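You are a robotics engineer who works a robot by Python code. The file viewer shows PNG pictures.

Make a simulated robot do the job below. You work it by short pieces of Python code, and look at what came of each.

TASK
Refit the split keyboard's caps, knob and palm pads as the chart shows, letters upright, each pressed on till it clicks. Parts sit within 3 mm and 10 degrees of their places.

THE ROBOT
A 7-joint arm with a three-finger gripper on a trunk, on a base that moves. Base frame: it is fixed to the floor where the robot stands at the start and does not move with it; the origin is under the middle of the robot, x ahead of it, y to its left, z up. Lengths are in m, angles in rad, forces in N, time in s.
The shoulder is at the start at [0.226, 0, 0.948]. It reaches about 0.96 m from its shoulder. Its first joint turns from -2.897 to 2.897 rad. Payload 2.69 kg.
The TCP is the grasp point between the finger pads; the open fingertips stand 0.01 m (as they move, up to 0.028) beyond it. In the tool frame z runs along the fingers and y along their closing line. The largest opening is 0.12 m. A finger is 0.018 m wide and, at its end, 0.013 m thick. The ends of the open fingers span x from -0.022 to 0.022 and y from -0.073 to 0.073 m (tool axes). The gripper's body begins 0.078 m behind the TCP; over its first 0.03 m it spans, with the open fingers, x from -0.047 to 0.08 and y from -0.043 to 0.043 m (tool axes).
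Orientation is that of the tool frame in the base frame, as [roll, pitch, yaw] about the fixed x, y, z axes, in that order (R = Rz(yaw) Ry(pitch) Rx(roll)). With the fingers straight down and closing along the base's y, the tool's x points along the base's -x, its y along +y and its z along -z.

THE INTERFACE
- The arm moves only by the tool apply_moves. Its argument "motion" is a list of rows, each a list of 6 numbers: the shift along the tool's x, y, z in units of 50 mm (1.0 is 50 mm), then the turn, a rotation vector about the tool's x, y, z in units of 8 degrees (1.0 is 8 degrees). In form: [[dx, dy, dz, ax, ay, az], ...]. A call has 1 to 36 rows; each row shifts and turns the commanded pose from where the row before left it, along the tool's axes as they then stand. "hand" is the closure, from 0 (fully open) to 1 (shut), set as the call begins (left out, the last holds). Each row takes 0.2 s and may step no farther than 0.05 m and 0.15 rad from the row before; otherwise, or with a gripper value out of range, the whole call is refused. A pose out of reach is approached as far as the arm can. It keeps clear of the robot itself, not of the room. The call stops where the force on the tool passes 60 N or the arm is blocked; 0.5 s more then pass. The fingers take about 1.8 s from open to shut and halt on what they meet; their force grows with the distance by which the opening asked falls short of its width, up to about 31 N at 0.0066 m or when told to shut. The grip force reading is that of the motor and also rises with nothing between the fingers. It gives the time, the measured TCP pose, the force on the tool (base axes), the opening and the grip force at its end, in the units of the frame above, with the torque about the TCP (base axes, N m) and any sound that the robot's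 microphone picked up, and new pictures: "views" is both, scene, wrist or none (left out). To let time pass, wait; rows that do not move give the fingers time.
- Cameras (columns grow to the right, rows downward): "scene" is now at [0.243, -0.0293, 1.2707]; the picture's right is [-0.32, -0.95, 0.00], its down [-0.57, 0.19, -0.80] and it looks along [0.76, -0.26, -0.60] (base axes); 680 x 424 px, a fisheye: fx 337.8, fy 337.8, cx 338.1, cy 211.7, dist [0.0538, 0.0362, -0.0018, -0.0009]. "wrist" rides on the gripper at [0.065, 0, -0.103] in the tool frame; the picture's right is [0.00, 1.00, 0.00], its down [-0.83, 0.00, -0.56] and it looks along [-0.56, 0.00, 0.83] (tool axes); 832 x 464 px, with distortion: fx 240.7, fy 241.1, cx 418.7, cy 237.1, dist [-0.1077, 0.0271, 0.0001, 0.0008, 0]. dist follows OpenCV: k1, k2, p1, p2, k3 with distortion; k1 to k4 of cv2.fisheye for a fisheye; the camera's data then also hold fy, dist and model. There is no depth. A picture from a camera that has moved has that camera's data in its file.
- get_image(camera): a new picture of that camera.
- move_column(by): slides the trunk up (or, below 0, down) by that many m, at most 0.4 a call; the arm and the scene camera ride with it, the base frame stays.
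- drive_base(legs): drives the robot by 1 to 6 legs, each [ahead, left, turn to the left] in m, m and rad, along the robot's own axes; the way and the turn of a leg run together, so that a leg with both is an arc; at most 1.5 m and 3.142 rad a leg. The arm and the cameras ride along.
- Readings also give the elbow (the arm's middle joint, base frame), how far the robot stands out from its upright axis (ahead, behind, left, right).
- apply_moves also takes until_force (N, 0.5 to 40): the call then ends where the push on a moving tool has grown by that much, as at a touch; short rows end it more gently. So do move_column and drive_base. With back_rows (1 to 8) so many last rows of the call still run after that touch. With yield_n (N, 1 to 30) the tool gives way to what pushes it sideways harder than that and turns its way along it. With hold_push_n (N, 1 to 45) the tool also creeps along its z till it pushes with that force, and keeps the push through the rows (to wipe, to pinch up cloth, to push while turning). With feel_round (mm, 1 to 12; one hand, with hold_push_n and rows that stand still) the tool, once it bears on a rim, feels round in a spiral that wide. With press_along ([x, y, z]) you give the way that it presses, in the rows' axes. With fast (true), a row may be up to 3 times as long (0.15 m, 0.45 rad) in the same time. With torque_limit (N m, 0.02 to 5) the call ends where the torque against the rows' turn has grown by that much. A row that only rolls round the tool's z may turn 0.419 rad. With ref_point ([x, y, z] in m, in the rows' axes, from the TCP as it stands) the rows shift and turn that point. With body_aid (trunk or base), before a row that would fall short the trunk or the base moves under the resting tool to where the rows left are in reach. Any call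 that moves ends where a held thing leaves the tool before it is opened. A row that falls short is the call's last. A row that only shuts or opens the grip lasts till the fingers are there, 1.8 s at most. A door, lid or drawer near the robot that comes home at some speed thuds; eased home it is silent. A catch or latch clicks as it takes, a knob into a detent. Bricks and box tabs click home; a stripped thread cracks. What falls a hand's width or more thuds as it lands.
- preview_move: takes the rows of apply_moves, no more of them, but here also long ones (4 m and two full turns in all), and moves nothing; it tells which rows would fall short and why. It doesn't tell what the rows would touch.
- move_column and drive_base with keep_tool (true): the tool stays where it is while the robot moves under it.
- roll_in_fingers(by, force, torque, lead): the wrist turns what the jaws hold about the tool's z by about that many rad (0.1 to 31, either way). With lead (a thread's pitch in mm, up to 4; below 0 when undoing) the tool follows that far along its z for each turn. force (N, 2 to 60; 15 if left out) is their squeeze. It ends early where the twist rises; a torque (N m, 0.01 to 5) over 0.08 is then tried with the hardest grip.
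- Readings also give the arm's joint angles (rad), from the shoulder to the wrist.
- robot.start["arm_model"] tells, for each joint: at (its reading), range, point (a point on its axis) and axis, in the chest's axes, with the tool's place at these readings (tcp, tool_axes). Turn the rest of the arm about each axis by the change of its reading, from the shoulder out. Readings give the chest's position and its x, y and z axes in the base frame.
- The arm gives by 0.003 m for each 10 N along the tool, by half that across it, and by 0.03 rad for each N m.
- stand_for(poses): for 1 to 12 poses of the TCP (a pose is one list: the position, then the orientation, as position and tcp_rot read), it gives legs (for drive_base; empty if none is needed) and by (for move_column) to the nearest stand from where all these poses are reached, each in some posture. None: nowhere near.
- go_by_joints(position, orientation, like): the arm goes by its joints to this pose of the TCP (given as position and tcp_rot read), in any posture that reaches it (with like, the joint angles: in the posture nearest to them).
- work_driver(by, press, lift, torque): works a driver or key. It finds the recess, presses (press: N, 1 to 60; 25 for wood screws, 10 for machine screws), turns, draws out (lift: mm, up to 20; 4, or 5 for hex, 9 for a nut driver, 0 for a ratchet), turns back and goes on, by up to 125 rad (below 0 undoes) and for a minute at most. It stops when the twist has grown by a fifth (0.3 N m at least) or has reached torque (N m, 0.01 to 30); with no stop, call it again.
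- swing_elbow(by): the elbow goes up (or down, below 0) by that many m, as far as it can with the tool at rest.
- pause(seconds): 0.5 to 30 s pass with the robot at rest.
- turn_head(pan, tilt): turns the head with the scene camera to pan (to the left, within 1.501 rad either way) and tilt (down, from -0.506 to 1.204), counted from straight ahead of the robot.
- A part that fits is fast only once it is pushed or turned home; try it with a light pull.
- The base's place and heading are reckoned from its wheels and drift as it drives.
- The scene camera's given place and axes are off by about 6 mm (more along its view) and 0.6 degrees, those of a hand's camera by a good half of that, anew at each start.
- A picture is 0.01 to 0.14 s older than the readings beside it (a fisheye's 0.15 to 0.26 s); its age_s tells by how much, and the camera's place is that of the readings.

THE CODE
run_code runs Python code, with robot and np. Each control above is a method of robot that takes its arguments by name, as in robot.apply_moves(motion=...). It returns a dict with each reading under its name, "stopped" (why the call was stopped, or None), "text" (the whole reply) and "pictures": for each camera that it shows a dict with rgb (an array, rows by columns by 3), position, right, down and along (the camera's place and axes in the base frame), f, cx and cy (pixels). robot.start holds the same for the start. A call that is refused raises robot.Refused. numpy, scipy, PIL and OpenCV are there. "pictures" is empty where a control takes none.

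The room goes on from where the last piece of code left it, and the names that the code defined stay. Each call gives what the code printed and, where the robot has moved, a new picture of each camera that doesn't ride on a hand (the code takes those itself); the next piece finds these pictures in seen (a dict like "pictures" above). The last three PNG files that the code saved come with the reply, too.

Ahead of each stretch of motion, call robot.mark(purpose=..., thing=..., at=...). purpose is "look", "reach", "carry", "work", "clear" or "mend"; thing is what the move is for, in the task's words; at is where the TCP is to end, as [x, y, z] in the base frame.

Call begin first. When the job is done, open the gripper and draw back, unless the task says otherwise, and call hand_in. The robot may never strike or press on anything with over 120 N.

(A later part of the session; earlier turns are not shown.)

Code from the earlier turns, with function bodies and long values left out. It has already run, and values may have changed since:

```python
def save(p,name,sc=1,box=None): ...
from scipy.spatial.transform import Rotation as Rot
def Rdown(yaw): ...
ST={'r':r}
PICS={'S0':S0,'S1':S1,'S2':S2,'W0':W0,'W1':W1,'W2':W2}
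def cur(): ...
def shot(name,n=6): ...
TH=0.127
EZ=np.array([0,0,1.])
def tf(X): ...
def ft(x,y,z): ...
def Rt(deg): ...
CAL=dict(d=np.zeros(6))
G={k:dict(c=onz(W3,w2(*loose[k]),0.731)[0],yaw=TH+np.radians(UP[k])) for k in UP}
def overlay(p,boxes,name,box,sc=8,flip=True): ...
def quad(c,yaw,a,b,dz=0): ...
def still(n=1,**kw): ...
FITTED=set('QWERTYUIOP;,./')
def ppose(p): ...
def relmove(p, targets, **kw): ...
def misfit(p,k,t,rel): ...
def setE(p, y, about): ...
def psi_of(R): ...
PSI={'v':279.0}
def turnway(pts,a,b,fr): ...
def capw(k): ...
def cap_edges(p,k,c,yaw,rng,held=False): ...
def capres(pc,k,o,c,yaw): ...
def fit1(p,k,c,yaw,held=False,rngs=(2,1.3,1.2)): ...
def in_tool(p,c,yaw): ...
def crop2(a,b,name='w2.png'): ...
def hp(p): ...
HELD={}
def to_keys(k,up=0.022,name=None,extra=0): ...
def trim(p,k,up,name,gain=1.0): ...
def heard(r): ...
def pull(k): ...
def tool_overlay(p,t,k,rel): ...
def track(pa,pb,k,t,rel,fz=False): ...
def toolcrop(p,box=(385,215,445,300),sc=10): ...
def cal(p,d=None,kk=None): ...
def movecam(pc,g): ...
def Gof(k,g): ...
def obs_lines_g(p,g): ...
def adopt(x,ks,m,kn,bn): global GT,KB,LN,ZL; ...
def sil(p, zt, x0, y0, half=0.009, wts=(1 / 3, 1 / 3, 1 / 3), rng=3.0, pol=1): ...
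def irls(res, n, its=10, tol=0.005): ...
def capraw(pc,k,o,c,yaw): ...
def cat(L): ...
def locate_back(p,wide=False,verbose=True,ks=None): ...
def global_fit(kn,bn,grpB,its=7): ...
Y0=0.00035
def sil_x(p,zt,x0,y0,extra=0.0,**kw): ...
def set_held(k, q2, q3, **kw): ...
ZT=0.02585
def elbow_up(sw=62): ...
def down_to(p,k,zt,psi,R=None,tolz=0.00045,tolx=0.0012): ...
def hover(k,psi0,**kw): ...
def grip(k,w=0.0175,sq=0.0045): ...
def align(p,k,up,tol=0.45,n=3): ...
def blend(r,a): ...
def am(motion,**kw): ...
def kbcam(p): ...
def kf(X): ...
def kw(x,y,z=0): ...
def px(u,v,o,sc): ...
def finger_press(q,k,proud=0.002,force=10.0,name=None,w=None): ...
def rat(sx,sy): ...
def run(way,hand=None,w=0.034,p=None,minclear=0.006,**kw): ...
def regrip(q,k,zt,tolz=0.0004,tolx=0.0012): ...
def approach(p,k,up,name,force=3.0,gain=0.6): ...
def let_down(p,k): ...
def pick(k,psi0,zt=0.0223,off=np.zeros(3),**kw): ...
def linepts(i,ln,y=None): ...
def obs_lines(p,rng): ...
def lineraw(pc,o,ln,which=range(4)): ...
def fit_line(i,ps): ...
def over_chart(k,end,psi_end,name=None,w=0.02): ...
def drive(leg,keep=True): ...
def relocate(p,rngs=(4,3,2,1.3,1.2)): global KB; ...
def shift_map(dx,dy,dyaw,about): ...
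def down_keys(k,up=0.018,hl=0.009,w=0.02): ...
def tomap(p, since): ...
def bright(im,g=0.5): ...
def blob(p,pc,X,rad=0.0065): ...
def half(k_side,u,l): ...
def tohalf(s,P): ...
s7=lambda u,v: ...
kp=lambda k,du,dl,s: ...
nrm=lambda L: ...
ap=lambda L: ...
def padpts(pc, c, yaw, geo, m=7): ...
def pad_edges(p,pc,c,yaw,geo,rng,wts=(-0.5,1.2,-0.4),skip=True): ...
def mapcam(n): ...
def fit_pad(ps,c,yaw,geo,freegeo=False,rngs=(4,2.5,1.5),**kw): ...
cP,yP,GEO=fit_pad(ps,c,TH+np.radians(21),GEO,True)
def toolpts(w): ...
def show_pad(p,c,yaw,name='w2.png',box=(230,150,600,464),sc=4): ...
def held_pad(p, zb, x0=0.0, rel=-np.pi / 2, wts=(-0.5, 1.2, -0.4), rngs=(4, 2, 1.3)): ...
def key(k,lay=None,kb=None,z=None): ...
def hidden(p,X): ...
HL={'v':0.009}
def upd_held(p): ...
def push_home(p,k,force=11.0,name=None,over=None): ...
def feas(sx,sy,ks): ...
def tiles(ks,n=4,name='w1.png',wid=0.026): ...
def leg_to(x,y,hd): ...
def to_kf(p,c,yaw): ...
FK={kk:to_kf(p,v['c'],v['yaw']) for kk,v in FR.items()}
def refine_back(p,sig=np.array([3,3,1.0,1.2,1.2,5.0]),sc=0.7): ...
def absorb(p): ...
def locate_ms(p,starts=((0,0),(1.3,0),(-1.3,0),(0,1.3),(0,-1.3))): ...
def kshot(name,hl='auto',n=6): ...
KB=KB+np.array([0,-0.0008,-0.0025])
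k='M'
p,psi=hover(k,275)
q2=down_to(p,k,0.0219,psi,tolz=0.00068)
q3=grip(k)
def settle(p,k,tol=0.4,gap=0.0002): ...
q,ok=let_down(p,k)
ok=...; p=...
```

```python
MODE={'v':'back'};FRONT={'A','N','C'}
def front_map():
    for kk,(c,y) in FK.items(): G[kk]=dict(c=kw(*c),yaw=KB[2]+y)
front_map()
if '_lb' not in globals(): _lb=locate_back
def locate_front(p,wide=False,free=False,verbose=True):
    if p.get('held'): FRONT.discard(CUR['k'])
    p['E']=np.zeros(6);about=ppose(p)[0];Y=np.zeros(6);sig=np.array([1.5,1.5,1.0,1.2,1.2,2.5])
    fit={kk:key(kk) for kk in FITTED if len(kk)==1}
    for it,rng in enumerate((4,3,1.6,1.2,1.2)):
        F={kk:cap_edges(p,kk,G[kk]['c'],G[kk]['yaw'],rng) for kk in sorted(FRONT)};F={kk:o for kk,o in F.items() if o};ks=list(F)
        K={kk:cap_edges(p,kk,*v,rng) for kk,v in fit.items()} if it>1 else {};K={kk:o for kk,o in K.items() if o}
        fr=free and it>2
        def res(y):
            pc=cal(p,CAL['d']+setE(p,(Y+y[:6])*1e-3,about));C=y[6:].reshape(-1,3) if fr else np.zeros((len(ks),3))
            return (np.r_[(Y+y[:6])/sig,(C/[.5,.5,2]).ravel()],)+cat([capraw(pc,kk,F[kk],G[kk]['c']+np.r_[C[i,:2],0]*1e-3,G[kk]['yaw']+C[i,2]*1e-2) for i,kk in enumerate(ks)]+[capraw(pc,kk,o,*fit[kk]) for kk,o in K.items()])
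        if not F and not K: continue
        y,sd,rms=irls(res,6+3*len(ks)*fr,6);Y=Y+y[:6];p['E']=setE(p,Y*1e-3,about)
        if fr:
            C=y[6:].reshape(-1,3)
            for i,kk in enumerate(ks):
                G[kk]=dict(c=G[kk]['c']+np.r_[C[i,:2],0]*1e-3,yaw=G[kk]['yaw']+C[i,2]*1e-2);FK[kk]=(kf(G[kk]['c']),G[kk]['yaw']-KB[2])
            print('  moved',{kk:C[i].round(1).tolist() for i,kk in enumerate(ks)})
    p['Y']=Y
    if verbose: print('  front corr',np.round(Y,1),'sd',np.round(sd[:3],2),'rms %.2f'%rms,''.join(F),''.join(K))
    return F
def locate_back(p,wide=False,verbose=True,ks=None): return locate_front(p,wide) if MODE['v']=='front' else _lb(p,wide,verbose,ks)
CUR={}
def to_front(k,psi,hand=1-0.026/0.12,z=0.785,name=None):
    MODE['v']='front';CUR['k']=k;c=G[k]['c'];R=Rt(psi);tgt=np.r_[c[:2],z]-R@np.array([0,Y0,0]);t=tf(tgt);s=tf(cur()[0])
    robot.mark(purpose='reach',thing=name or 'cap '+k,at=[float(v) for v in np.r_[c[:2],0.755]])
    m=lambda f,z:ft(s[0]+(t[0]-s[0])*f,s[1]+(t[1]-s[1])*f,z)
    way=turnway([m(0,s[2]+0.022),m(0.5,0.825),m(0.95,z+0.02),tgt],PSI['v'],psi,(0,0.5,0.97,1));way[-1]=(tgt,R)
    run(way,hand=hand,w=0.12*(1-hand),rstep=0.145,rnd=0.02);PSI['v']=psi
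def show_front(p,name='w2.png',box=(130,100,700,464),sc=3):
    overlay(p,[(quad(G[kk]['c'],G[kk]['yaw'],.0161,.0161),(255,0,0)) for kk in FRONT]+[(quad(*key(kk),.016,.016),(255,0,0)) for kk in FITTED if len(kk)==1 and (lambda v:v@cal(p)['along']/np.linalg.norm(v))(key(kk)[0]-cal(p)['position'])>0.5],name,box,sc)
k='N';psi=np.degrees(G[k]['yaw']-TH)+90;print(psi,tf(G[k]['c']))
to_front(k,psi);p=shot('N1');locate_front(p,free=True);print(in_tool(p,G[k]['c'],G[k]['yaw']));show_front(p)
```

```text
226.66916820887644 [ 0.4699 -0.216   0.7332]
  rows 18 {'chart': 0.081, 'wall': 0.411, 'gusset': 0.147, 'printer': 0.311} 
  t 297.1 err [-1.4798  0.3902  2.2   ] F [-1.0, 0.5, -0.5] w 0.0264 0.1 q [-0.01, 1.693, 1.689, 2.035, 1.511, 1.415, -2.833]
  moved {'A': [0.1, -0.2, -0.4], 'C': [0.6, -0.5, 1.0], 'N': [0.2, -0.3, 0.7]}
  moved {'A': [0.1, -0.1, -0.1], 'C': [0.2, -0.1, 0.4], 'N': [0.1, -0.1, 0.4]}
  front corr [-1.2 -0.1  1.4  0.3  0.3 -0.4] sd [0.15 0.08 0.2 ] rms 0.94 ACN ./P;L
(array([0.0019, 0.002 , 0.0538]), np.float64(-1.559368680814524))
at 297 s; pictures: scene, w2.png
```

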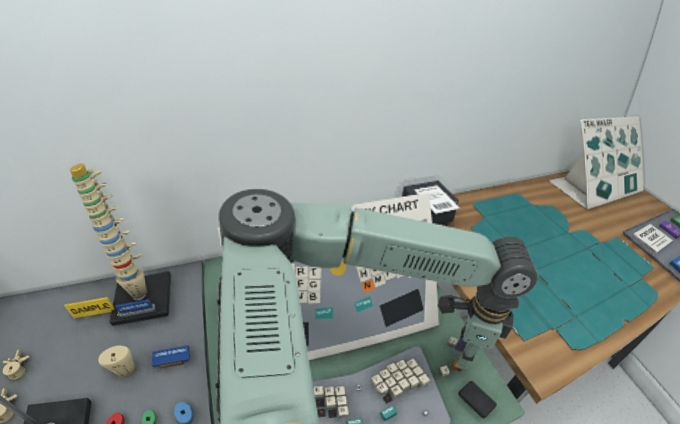

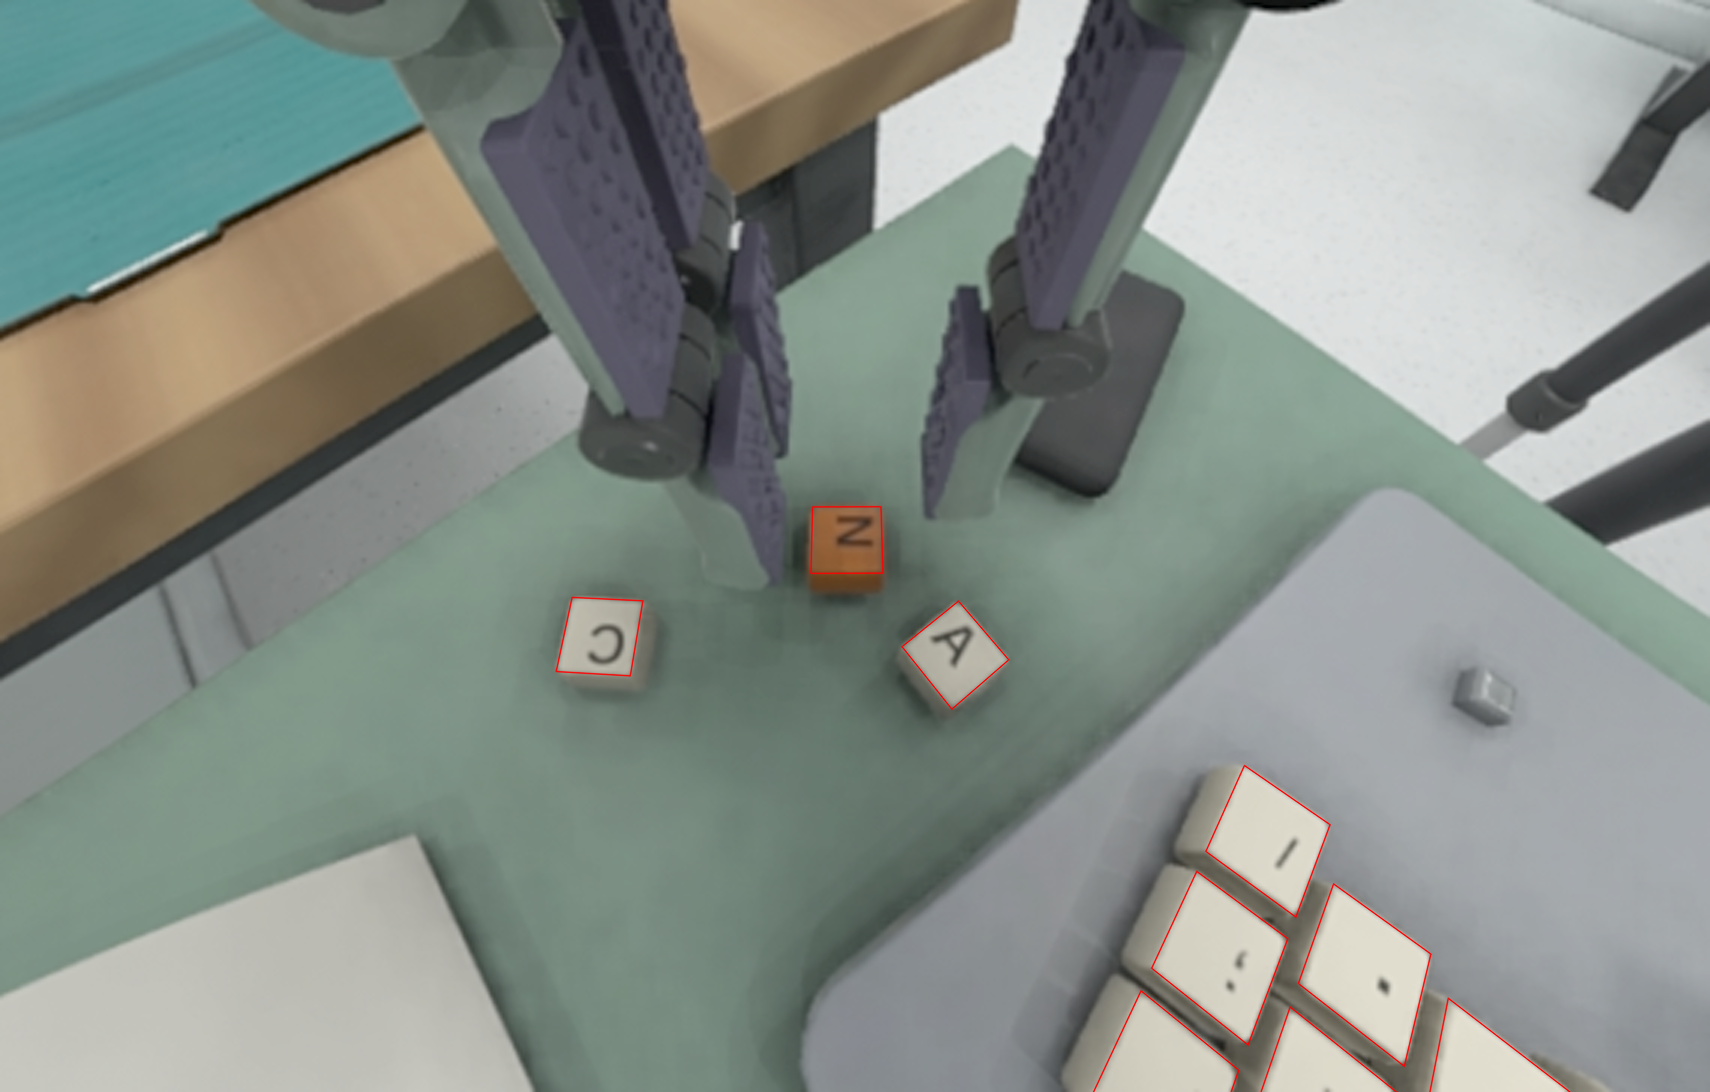

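```python
def front_bundle(names,ks=('A','N','C'),zfree=True):
    fit={kk:key(kk) for kk in FITTED if len(kk)==1};D=[]
    for n in names:
        p=PICS[n]
        if 'kb' in p and 'Y' not in p:
            q=dict(p);q['E']=np.zeros(6);about=ppose(q)[0];kb=p['kb'];dy=KB[2]-kb[2];Rz=Rot.from_euler('z',dy).as_matrix()
            d=Rz@(about-np.r_[kb[:2],p['dz']])+np.r_[KB[:2],0]-about;Y=np.r_[d,0,0,dy]*1e3;q['E']=setE(q,Y*1e-3,about);fs=p['fitted']
        else: q=dict(p);q0=dict(p);q0['E']=np.zeros(6);about=ppose(q0)[0];Y=p['Y'].copy();fs=FITTED
        F={kk:cap_edges(q,kk,G[kk]['c'],G[kk]['yaw'],1.6) for kk in ks};K={kk:cap_edges(q,kk,*v,1.2) for kk,v in fit.items() if kk in fs}
        D.append((q,about,Y,{a:b for a,b in F.items() if b},{a:b for a,b in K.items() if b}));print(n,''.join(D[-1][3]),''.join(D[-1][4]))
    m=3*len(ks)+1
    def res(y):
        C=y[:m-1].reshape(-1,3);L=[];pri=[C.ravel()/3,[y[m-1]/(3 if zfree else 0.01)]]
        for j,(q,about,Y,F,K) in enumerate(D):
            e=Y+y[m+6*j:m+6*j+6];pc=cal(q,CAL['d']+setE(q,e*1e-3,about));pri.append(e/[2,2,1,1.2,1.2,3])
            L+=[capraw(pc,kk,F[kk],G[kk]['c']+np.r_[C[i,:2],y[m-1]]*1e-3,G[kk]['yaw']+C[i,2]*1e-2) for i,kk in enumerate(ks) if kk in F]+[capraw(pc,kk,o,*fit[kk]) for kk,o in K.items()]
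        return (np.concatenate(pri),)+cat(L)
    y,sd,rms=irls(res,m+6*len(D),6);print(y[:m].round(2),sd[:m].round(2),rms);print({n:(D[j][2]+y[m+6*j:m+6*j+6]).round(1).tolist() for j,n in enumerate(names)});return y[:m]
yb=front_bundle(['Ld','L4','L5','L9','N1'])
```

```text
Ld ANC TBG./FOKP,;R
L4 A U/OKP;Y
L5 A U/KP;Y
L9 A ./OP,;
N1 ANC ./P;L
[-0.19  0.26  0.23 -0.13  0.23  0.32 -0.54  0.31 -0.29  0.05] [0.07 0.06 0.47 0.12 0.13 1.21 0.11 0.14 0.98 0.25] 0.9300351659120593
{'Ld': [-0.3, 0.2, -0.7, -1.3, 0.0, 0.1], 'L4': [-0.2, -0.9, -1.4, -0.3, 0.0, -2.8], 'L5': [0.2, 0.4, -0.3, -0.0, 0.0, -1.3], 'L9': [0.4, 0.5, 0.0, -0.2, -0.2, -0.7], 'N1': [-1.5, 0.0, 0.9, 0.9, 0.9, -2.6]}
at 297 s; pictures: none, as the robot has not moved
```

```python
for i,kk in enumerate(('A','N','C')):
    G[kk]=dict(c=G[kk]['c']+np.r_[yb[3*i:3*i+2],0]*1e-3,yaw=G[kk]['yaw']+yb[3*i+2]*1e-2);FK[kk]=(kf(G[kk]['c']),G[kk]['yaw']-KB[2])
locate_front(p);psi=np.degrees(G[k]['yaw']-TH)+90;PSI['v']=psi
q2=down_to(p,k,0.0218,psi,tolz=0.0006);show_front(q2,'w1.png')
print(in_tool(q2,G[k]['c'],G[k]['yaw']))
```

```text
front corr [-1.5  0.   0.9  1.   0.9 -2.5] sd [0.07 0.06 0.08] rms 0.98 ACN ./P;L
  forearm will be 0.138 off
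  tf tcp [ 0.471  -0.2151  0.7537] elbow [0.5919 0.1181 1.0607] wrist [ 0.4714 -0.2155  0.9895] forearm axis to chart edge 0.149
  swivel 9.5 F [-0.1, 0.3, 0.1] []
  front corr [-1.   0.2 -0.7  0.6 -0.8 -1.2] sd [0.05 0.04 0.06] rms 0.95 ACN ./;
  cap in tool [-0.2609  0.034  20.6851] rel -90.0
  front corr [-0.6  0.4  1.1  0.7 -0.9 -1.7] sd [0.05 0.04 0.06] rms 0.99 ACN ./;
  cap in tool [-0.0922  0.0656 21.9139] rel -90.0
(array([-0.0001,  0.0001,  0.0219]), np.float64(-1.5701664145864767))
at 299 s; pictures: scene, w1.png
```

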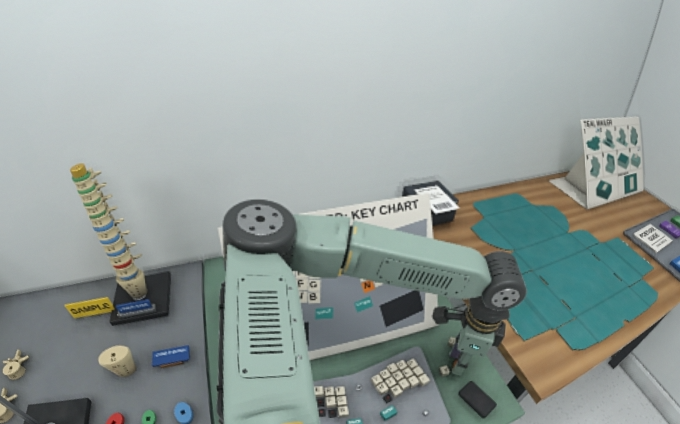

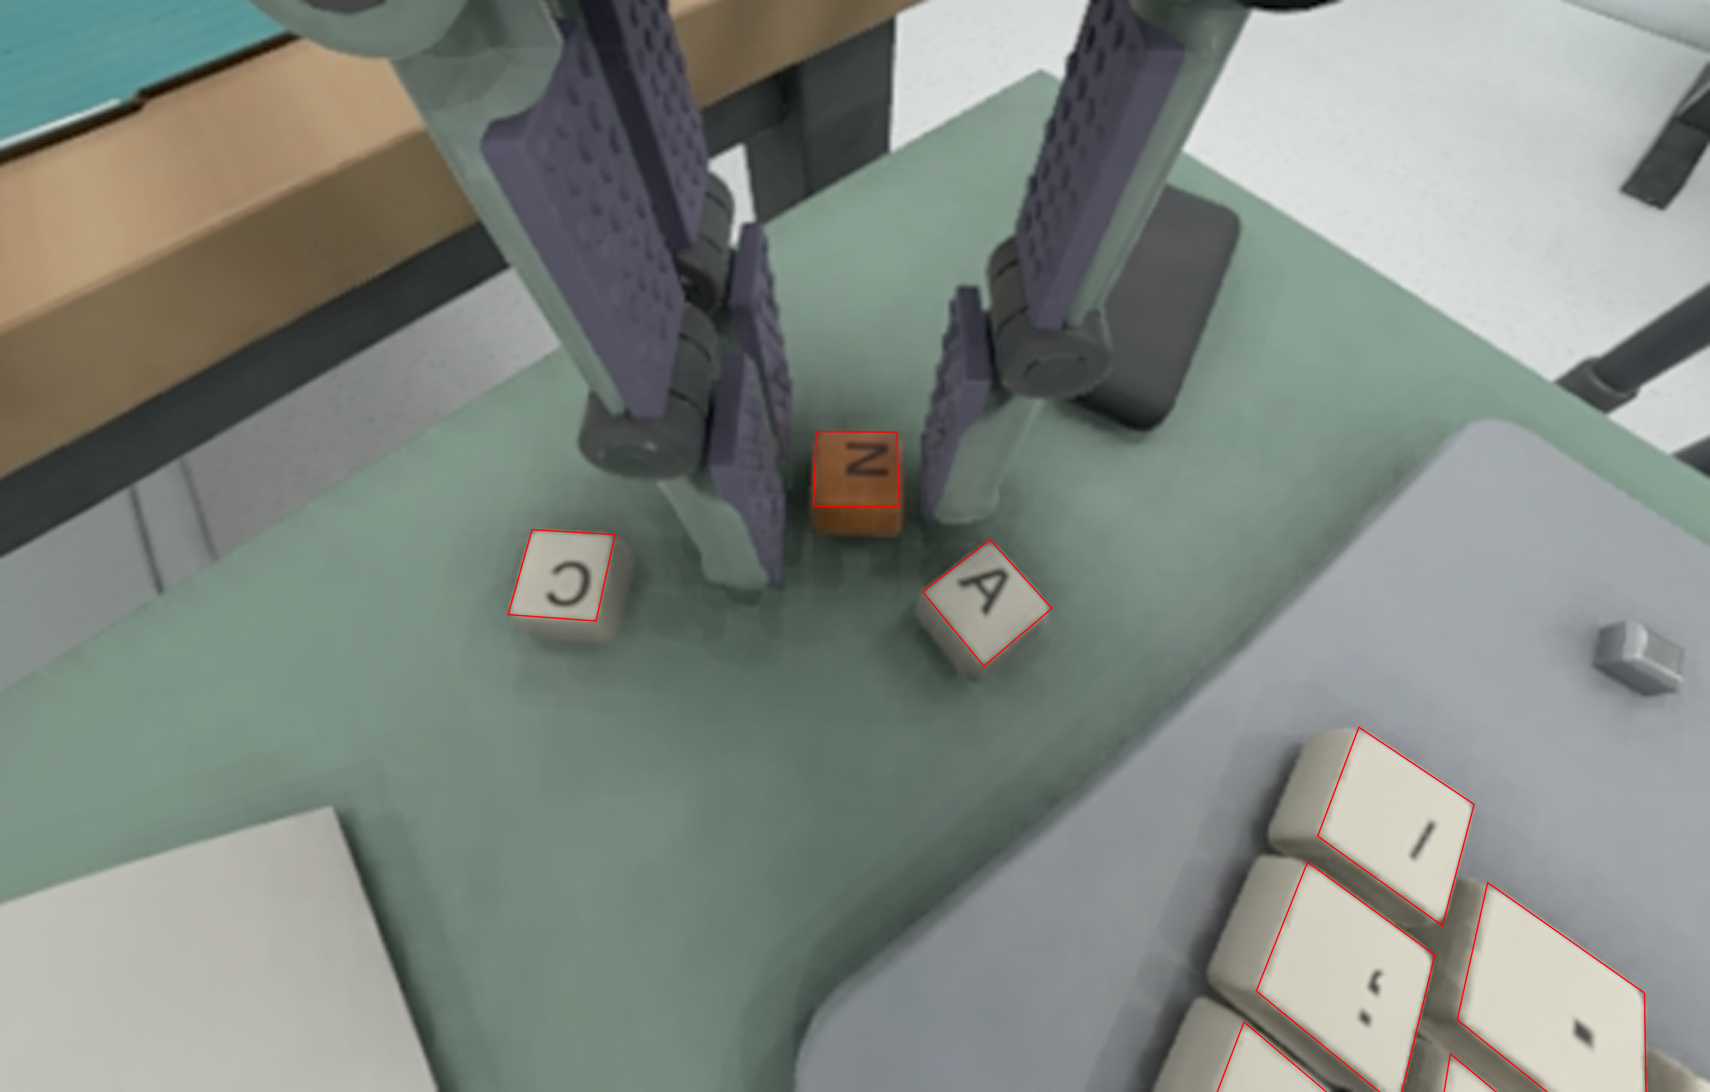

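```python
q3=grip(k);set_held(k,q2,q3);crop2(q2,q3)
```

```text
  grip 0.0178 18.4 [0.0, 0.1, 0.2] ['mean force: [0.05, -0.18, 0.08]']
  front corr [-0.6  0.4  1.1  0.6 -0.5 -1.8] sd [0.05 0.04 0.07] rms 0.87 AC ./P;
  held z 21.79, x by outline [-0.0283  0.4402] by map+letter 0.06 ncc 0.93
at 300 s; pictures: scene, w2.png
```

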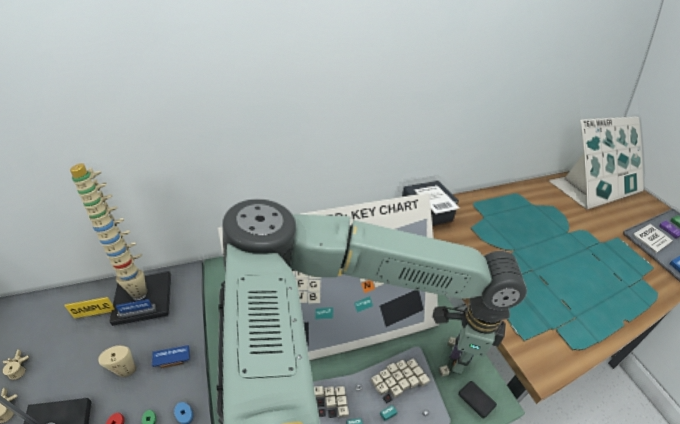

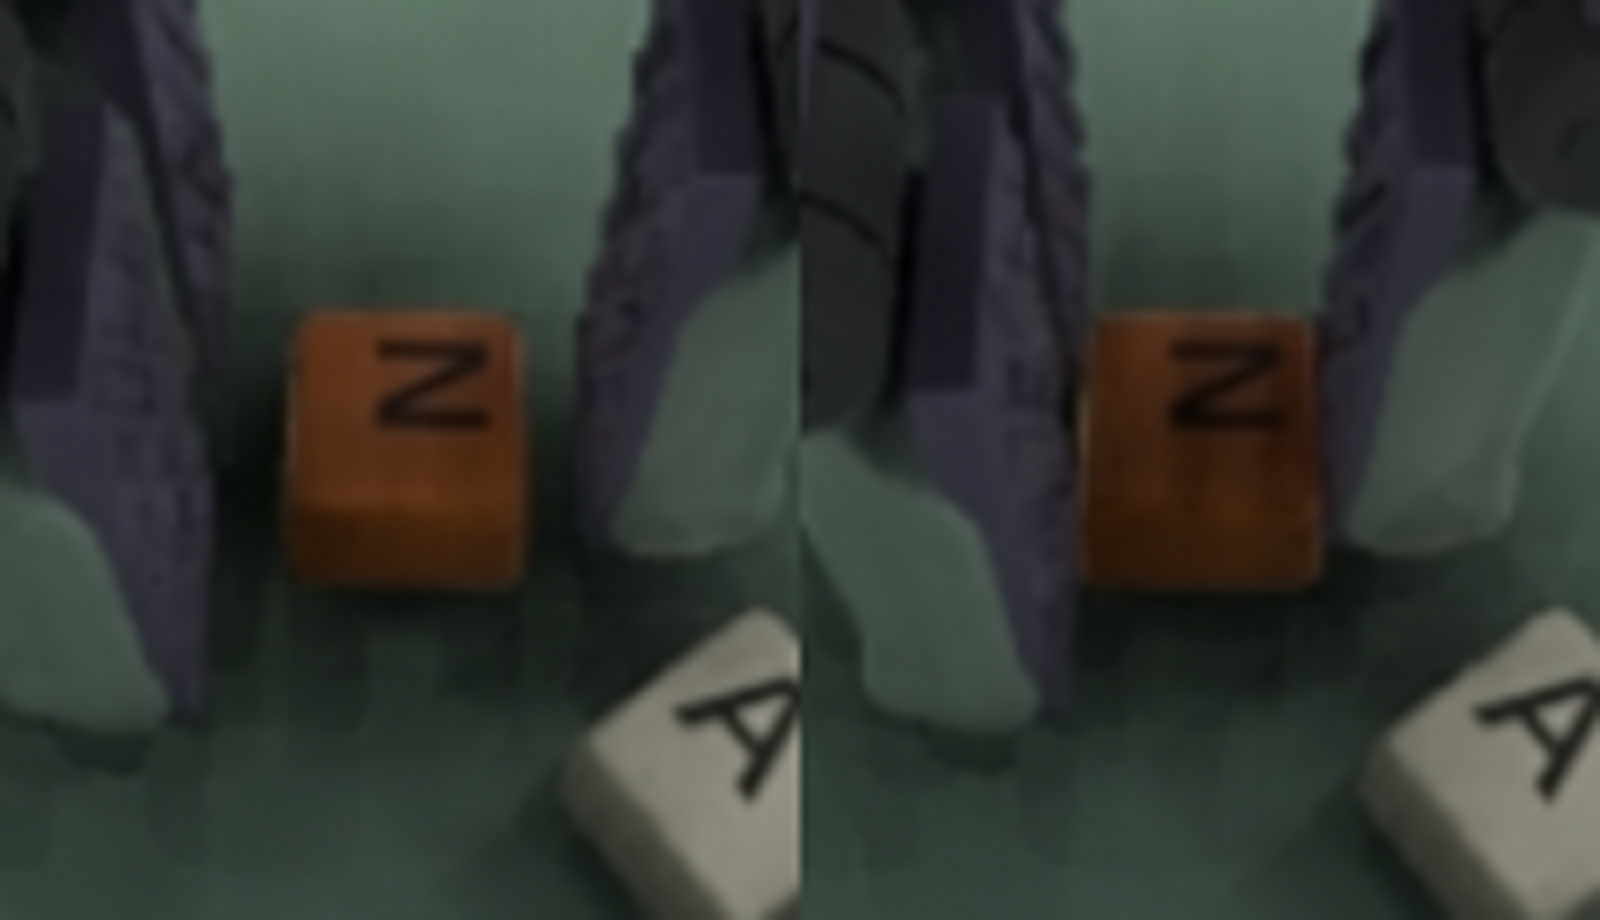

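```python
def front_to_keys(k,up=0.018,name=None,psi=None,w=0.02,zc=0.825):
    t,rel=HELD['t'],HELD['rel'];c,y=key(k);R=Rdown(y-rel);tgt=c+EZ*up-R@t;psi=PSI['v']+(psi_of(R)-PSI['v']+180)%360-180 if psi is None else psi
    s=tf(cur()[0]);e=tf(tgt);m=lambda f,z:ft(s[0]+(e[0]-s[0])*f,s[1]+(e[1]-s[1])*f,z)
    robot.mark(purpose='carry',thing=name or 'cap '+k,at=[float(v) for v in c-R@t])
    way=turnway([m(0,s[2]+0.04),m(0.3,zc),m(0.75,zc),m(0.98,e[2]+0.014),tgt],PSI['v'],psi,(0,0.3,0.75,0.98,1));way[-1]=(tgt,R)
    run(way,w=w,rstep=0.145,rnd=0.02);PSI['v']=psi;MODE['v']='back'
    p=kshot(k+'4');upd_held(p);misfit(p,k,HELD['t'],rel);return p
assert q3['r']['grip_width']>0.017
HELD['t0'][0]-=0.0002
p=front_to_keys(k);p=approach(p,k,0.005,k+'5');p=settle(p,k,0.68)
save(p['rgb'][::-1,::-1],'w1.png',5,(300,150,540,360))
```

```text
rows 18 {'chart': 0.08, 'wall': 0.407, 'gusset': 0.143, 'printer': 0.312} 
  t 303.9 err [-1.1709  0.0059 -1.3279] F [0.8, -0.2, 0.2] w 0.0178 17.4 q [-0.524, 1.618, 1.613, 2.487, 1.573, 1.508, -0.557]
  kb shift [-0.83 -0.01  0.04] dz -1.32 scores [209, 101, 209, 209, 209]
  held at [-0.1576  0.4296 21.7897] rel -90.5 ncc 0.93
  cap off: tool x 0.14 y 0.58, above seat 16.95 mm, yaw 0.08 deg, tilt [-0.1498 -0.1686]
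  cap off: tool x 0.14 y 0.58, above seat 16.95 mm, yaw 0.08 deg, tilt [-0.1498 -0.1686]
  F [-0.5, 0.1, 0.8] []
  kb shift [-0.05 -0.01 -0.8 ] dz 0.25 scores [200, 200, 200, 198, 200]
  held at [-0.1446  0.4324 21.7897] rel -90.4 ncc 0.95
  cap off: tool x -0.61 y -0.13, above seat 5.56 mm, yaw 0.18 deg, tilt [-0.1153 -0.0029]
  cmd [0.4172 0.1218 1.297 ] F [-0.9, 0.2, -0.3] [-0.52, 1.606, 1.653, 2.484, 1.613, 1.492, -0.56]
  kb shift [-1.1  -1.29 -1.16] dz 0.03 scores [193, 92, 104, 12, 193]
  held at [-0.1516  0.4244 21.7897] rel -90.2 ncc 0.95
  cap off: tool x 0.50 y -0.30, above seat 3.95 mm, yaw 0.19 deg, tilt [-0.1668 -0.0479]
at 306 s; pictures: scene, w1.png
```

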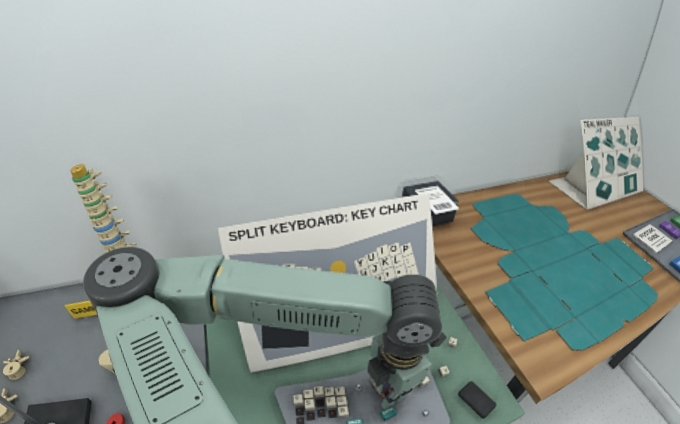

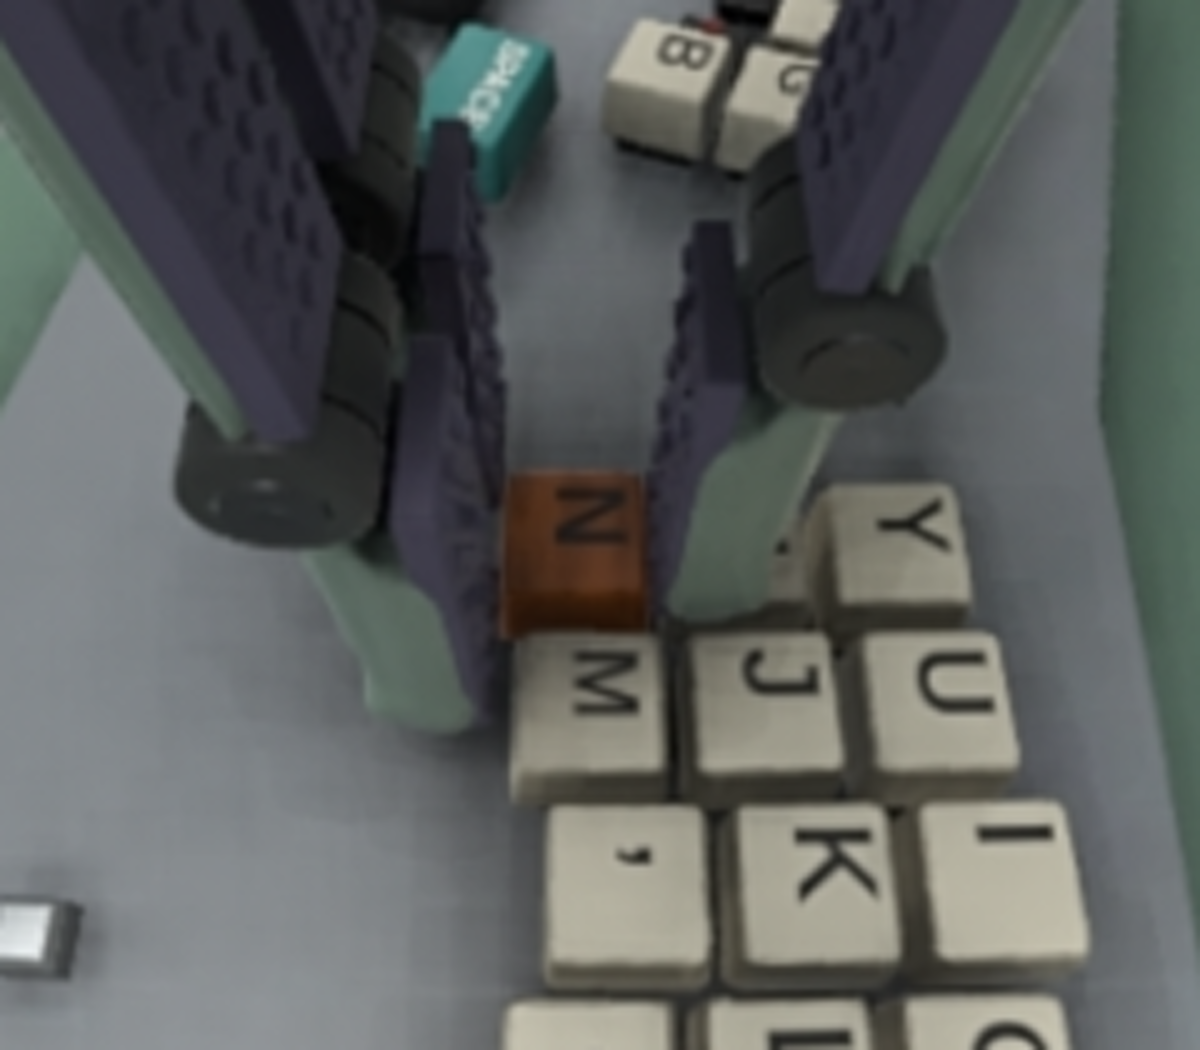

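```python
q,ok=let_down(p,k);print(ok)
if ok:
    p,ok=finger_press(q,k,name='cap N');print(ok);save(p['rgb'][::-1,::-1],'w1.png',5,(300,150,540,360))
```

```text
kb shift [-1.1  -1.26 -0.93] dz 0.09 scores [192, 88, 192, 16, 192]
  if resting 1.8 proud: off [ 0.043 -0.071] turned -1.4 ncc 0.92
True
  >>> heard: snap
STOPPED stopped in row 10: the force on the tool changed by as much as was asked; the commanded pose now lies on the row's line, as far along as the tool got
  F [0.8, 0.4, -0.6] [-0.01, 0.02, -0.03] ['heard: snap', 'stopped in row 10:']
  kb shift [-0.06  0.17 -0.98] dz -0.28 scores [215, 215, 215, 215, 215]
  tip over seat [-0.3795 -0.6844  0.5657]
True
at 309 s; pictures: scene, w2.png, w1.png
```

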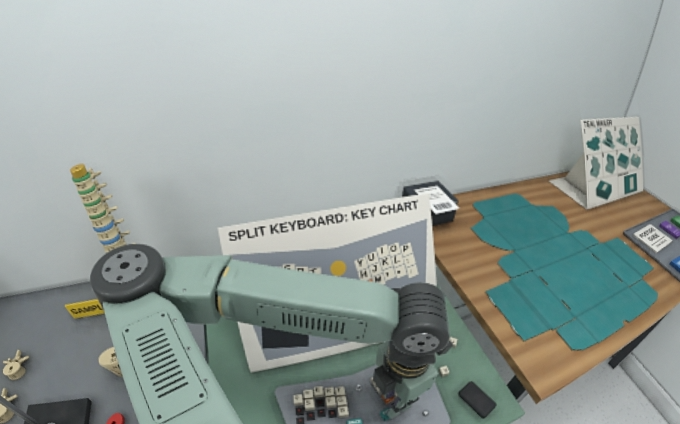

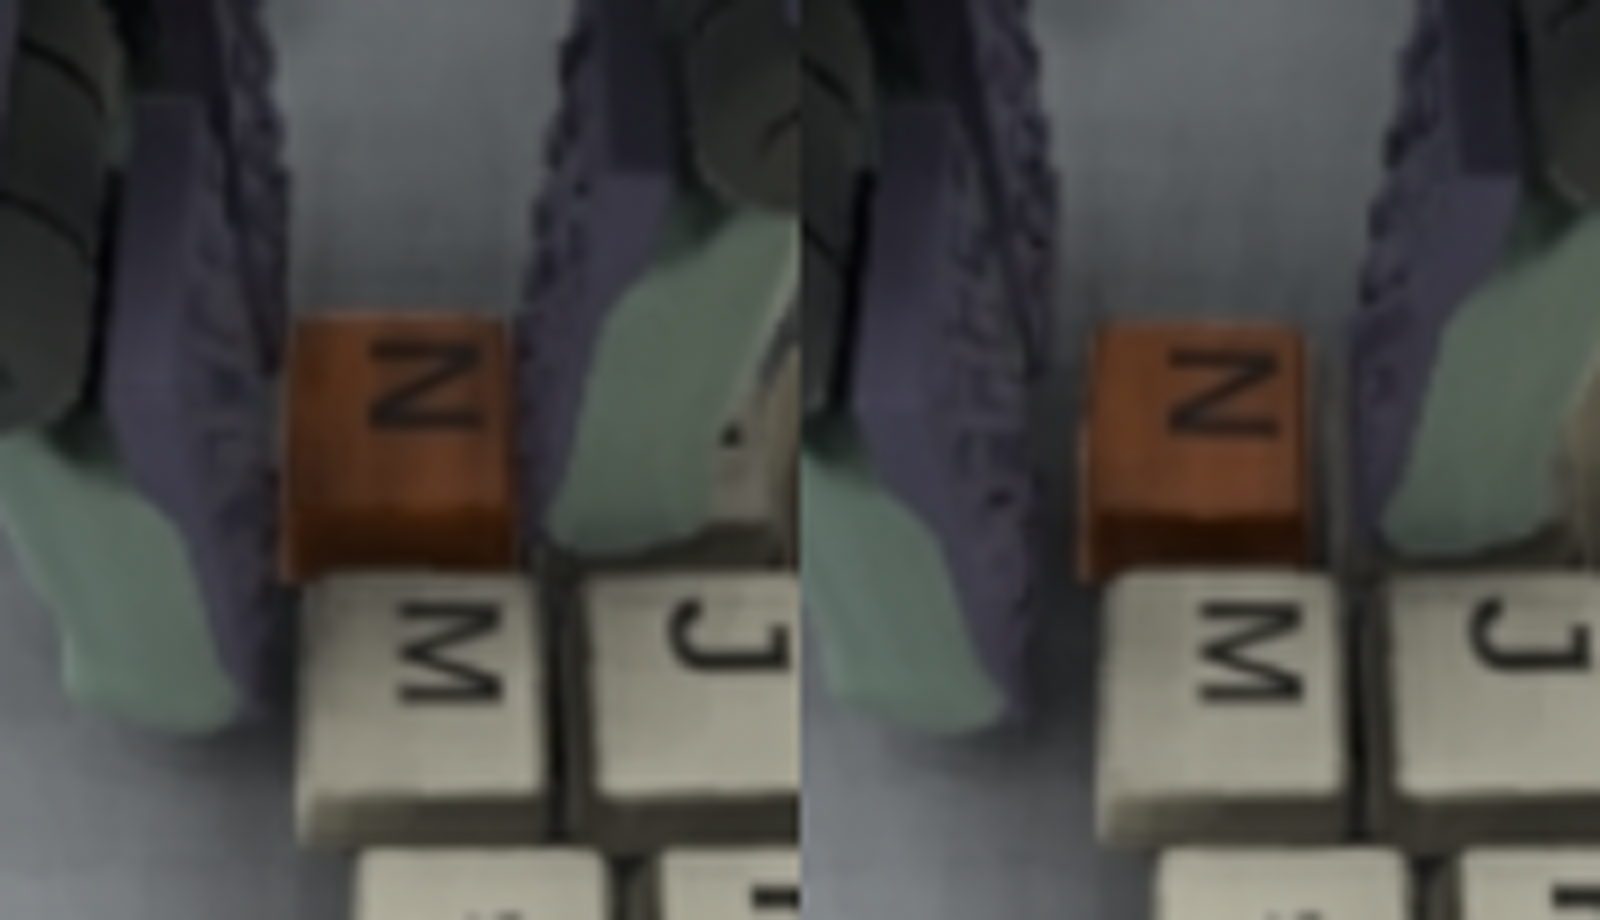

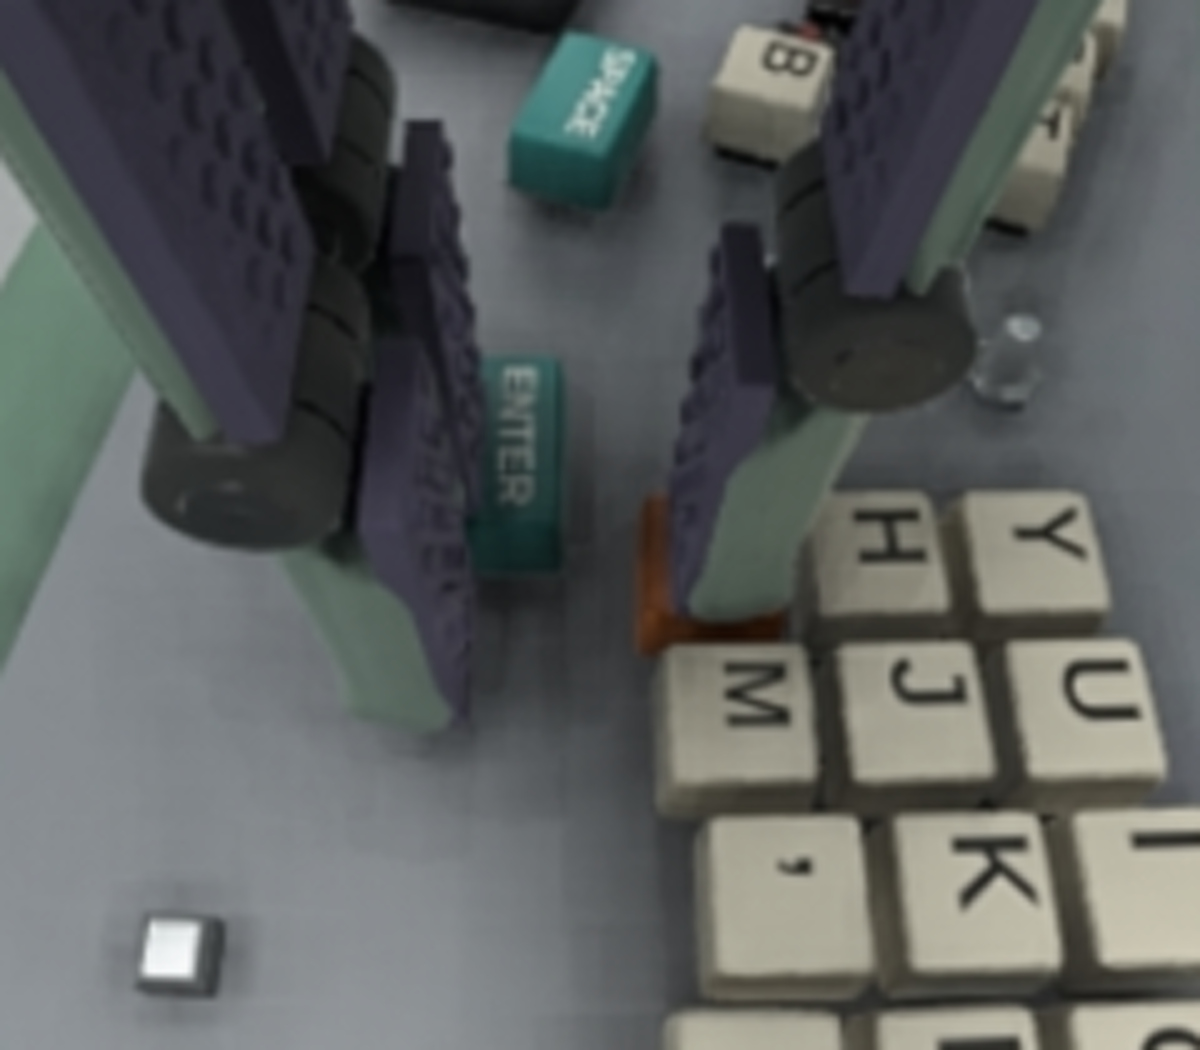

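```python
c,y=key('padR',None,p['kb']);overlay(p,[(quad(c+EZ*(0.007+p['dz']),y,.006,.006),(255,0,0))],'w1.png',(300,300,380,370),10)
def lift(h=0.02,thing='cap'):
    robot.mark(purpose='clear',thing=thing,at=[float(v) for v in cur()[0]+EZ*h])
    r=robot.apply_moves(motion=[[0,0,-h/0.05*0.4,0,0,0],[0,0,-h/0.05*0.6,0,0,0]]);ST['r']=r;print('  lift',heard(r))
lift(0.02,'cap N')
k='padR';MODE['v']='front';CUR['k']=k;c=G[k]['c'];psi=np.degrees(G[k]['yaw']-TH)+90;R=Rt(psi);tgt=np.r_[c[:2],0.787]-R@np.array([0,Y0,0]);t=tf(tgt);s=tf(cur()[0])
robot.mark(purpose='reach',thing='right palm pad',at=[float(v) for v in np.r_[c[:2],0.7535]])
m=lambda f,z:ft(s[0]+(t[0]-s[0])*f,s[1]+(t[1]-s[1])*f,z)
way=turnway([m(0.45,0.815),m(0.95,0.803),tgt],PSI['v'],psi,(0.45,0.97,1));way[-1]=(tgt,R)
run(way,hand=1-0.054/0.12,w=0.054,rstep=0.145,rnd=0.02);PSI['v']=psi
p=shot('padR1');locate_front(p);cP,yP,_=fit_pad([(p,cal(p))],G[k]['c'],G[k]['yaw'],GEO);print((cP-G[k]['c'])*1e3,in_tool(p,cP,yP));show_pad(p,cP,yP,'w2.png',(200,120,640,464),3)
```

```text
lift []
  rows 13 {'chart': 0.119, 'wall': 0.467, 'gusset': 0.203, 'printer': 0.36} 
  t 313.9 err [-0.2984  0.116  -0.2   ] F [-0.9, 1.0, -0.5] w 0.0541 0.1 q [0.075, 1.637, 1.655, 2.185, 1.567, 1.464, -2.553]
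  front corr [-1.2  0.6 -0.   0.1  0.5 -4.5] sd [0.12 0.14 0.3 ] rms 0.76 A /
  pad [ 0.3875 -0.2104  0.7215] 106.36 [42.0793 71.9707 15.8815  6.8097] sd [0.0877 0.0898 0.5161 0.001  0.001  0.001  0.001 ] rms 0.53 [28]
[-0.7164  0.2474  0.    ] (array([ 0.0017, -0.0001,  0.0648]), np.float64(-1.5724802734021033))
at 314 s; pictures: scene, w1.png, w2.png
```

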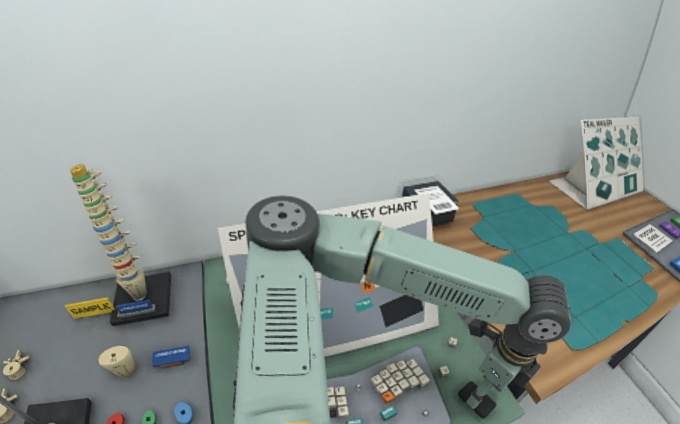

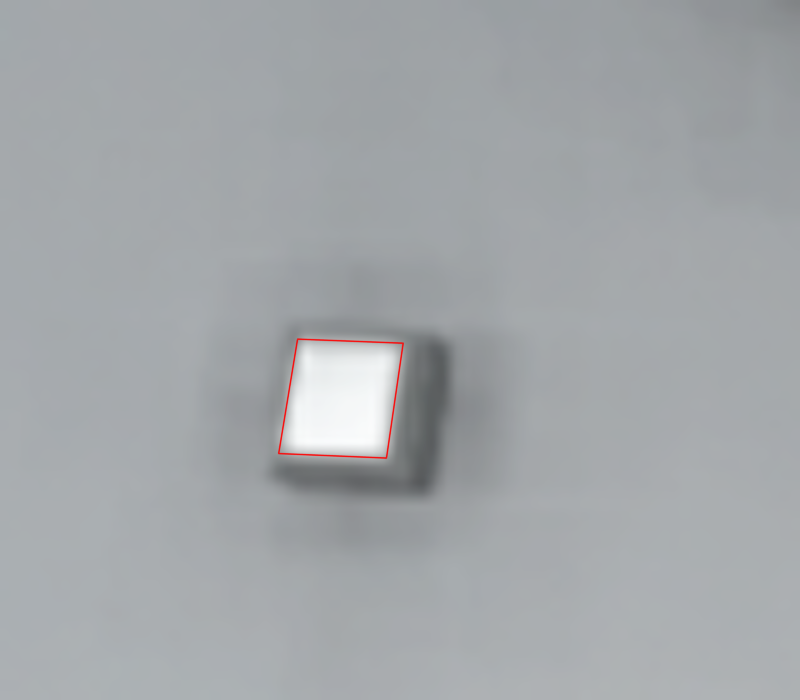

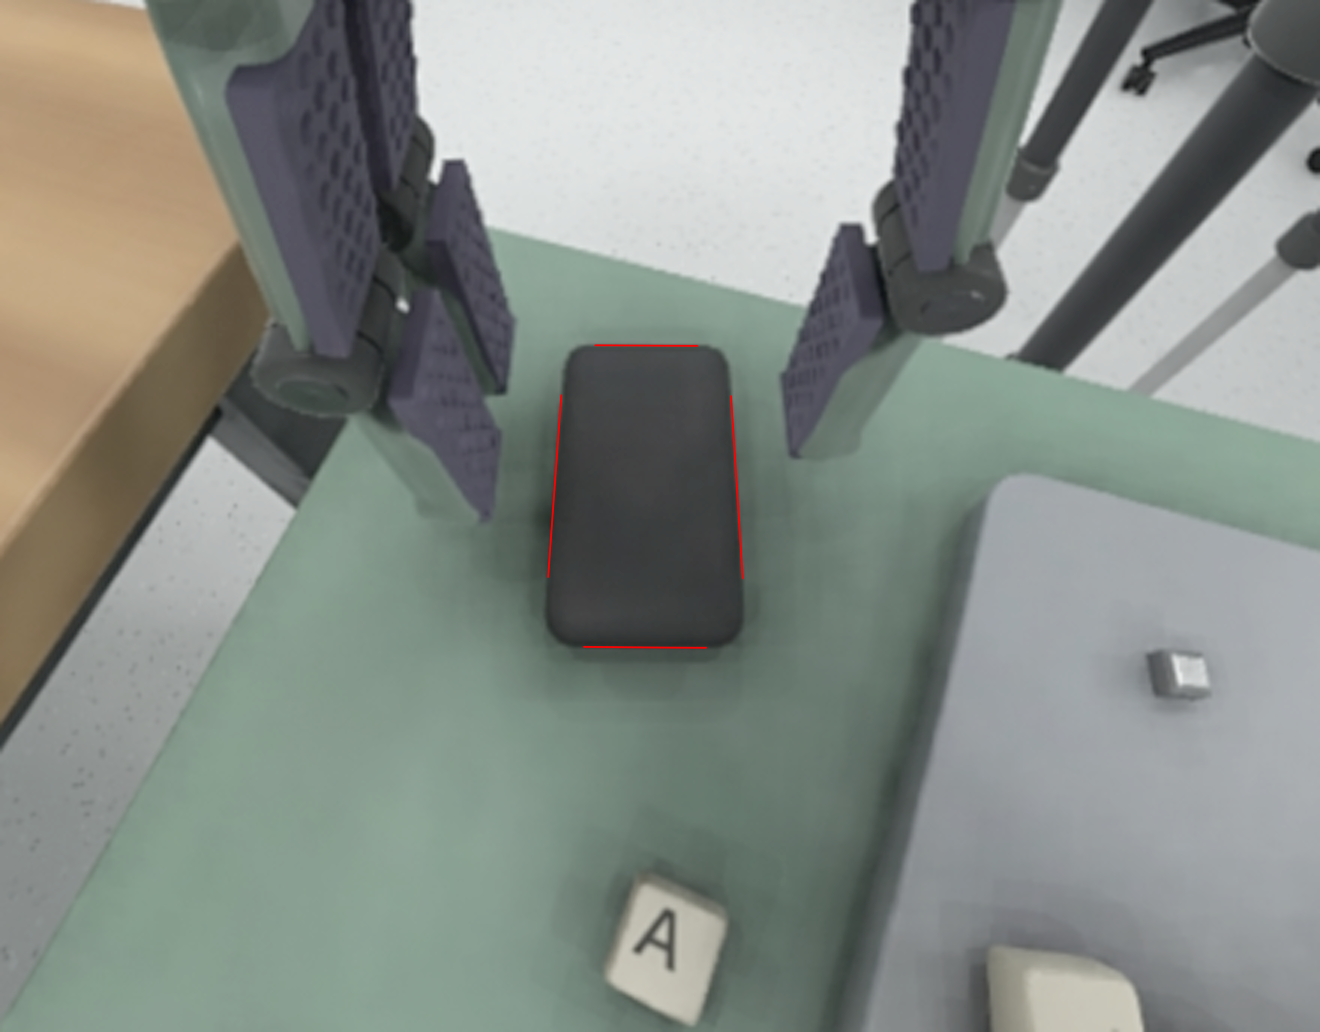

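```python
G[k]=dict(c=cP,yaw=yP);psi=np.degrees(yP-TH)+90;R=Rt(psi);PSI['v']=psi;p0,R0=ppose(p);d=cP-R@np.array([0,Y0,0.0322])-p0
r=relmove(p,[(np.r_[p0[:2]+d[:2]*f2,p0[2]+d[2]*f],R) for f,f2 in((0.5,0.8),(0.88,1),(1,1))]);print(r['contact_force'],heard(r))
q2=shot('padR2');locate_front(q2);c2,y2,_=fit_pad([(q2,cal(q2))],cP,yP,GEO);t2,rel2=in_tool(q2,c2,y2);print(t2*1e3,np.degrees(rel2))
assert 0.0295<t2[2]<0.034 and abs(t2[1])<0.003
r=still(hand=1-0.0338/0.12);print(r['grip_width'],r['grip_force'],r['contact_force'],heard(r))
q3=shot('padR3');q3['held']=0.037;CUR['k']='none';locate_front(q3);z3=in_tool(q3,cP,yP)[0][2];print(z3*1e3)
HELD.update(k='padR',rel=-np.pi/2,t=held_pad(q3,(t2[2]+z3)/2,t2[0]));HL['v']=0.037
save(np.hstack([x['rgb'][::-1,::-1][160:380,310:530] for x in (q2,q3)]),'w2.png',4)
```

```text
[0.9, 0.0, -0.7] []
  front corr [-0.3 -0.9 -0.3 -0.   0.  -0.2] sd [0.13 0.21 0.63] rms 0.97 A 
  pad [ 0.3899 -0.2108  0.7215] 106.37 [42.0793 71.9706 15.8815  6.8097] sd [0.0992 0.1209 0.6997 0.001  0.001  0.001  0.001 ] rms 0.56 [28]
[ 0.1231  0.8502 31.0553] -90.26356037097065
0.0397 24.5 [0.1, 0.4, -0.5] ['mean force: [0.07, -0.3, -0.08]']
  front corr [-0.3 -0.9 -0.3 -0.   0.  -0.1] sd [0.13 0.21 0.64] rms 1.16 A 
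31.075715095212622
  pad in tool x 0.03 (ends differ 0.14), underside z 31.07 [np.float64(14.5), np.float64(4.3)]
at 316 s; pictures: scene, w2.png
```

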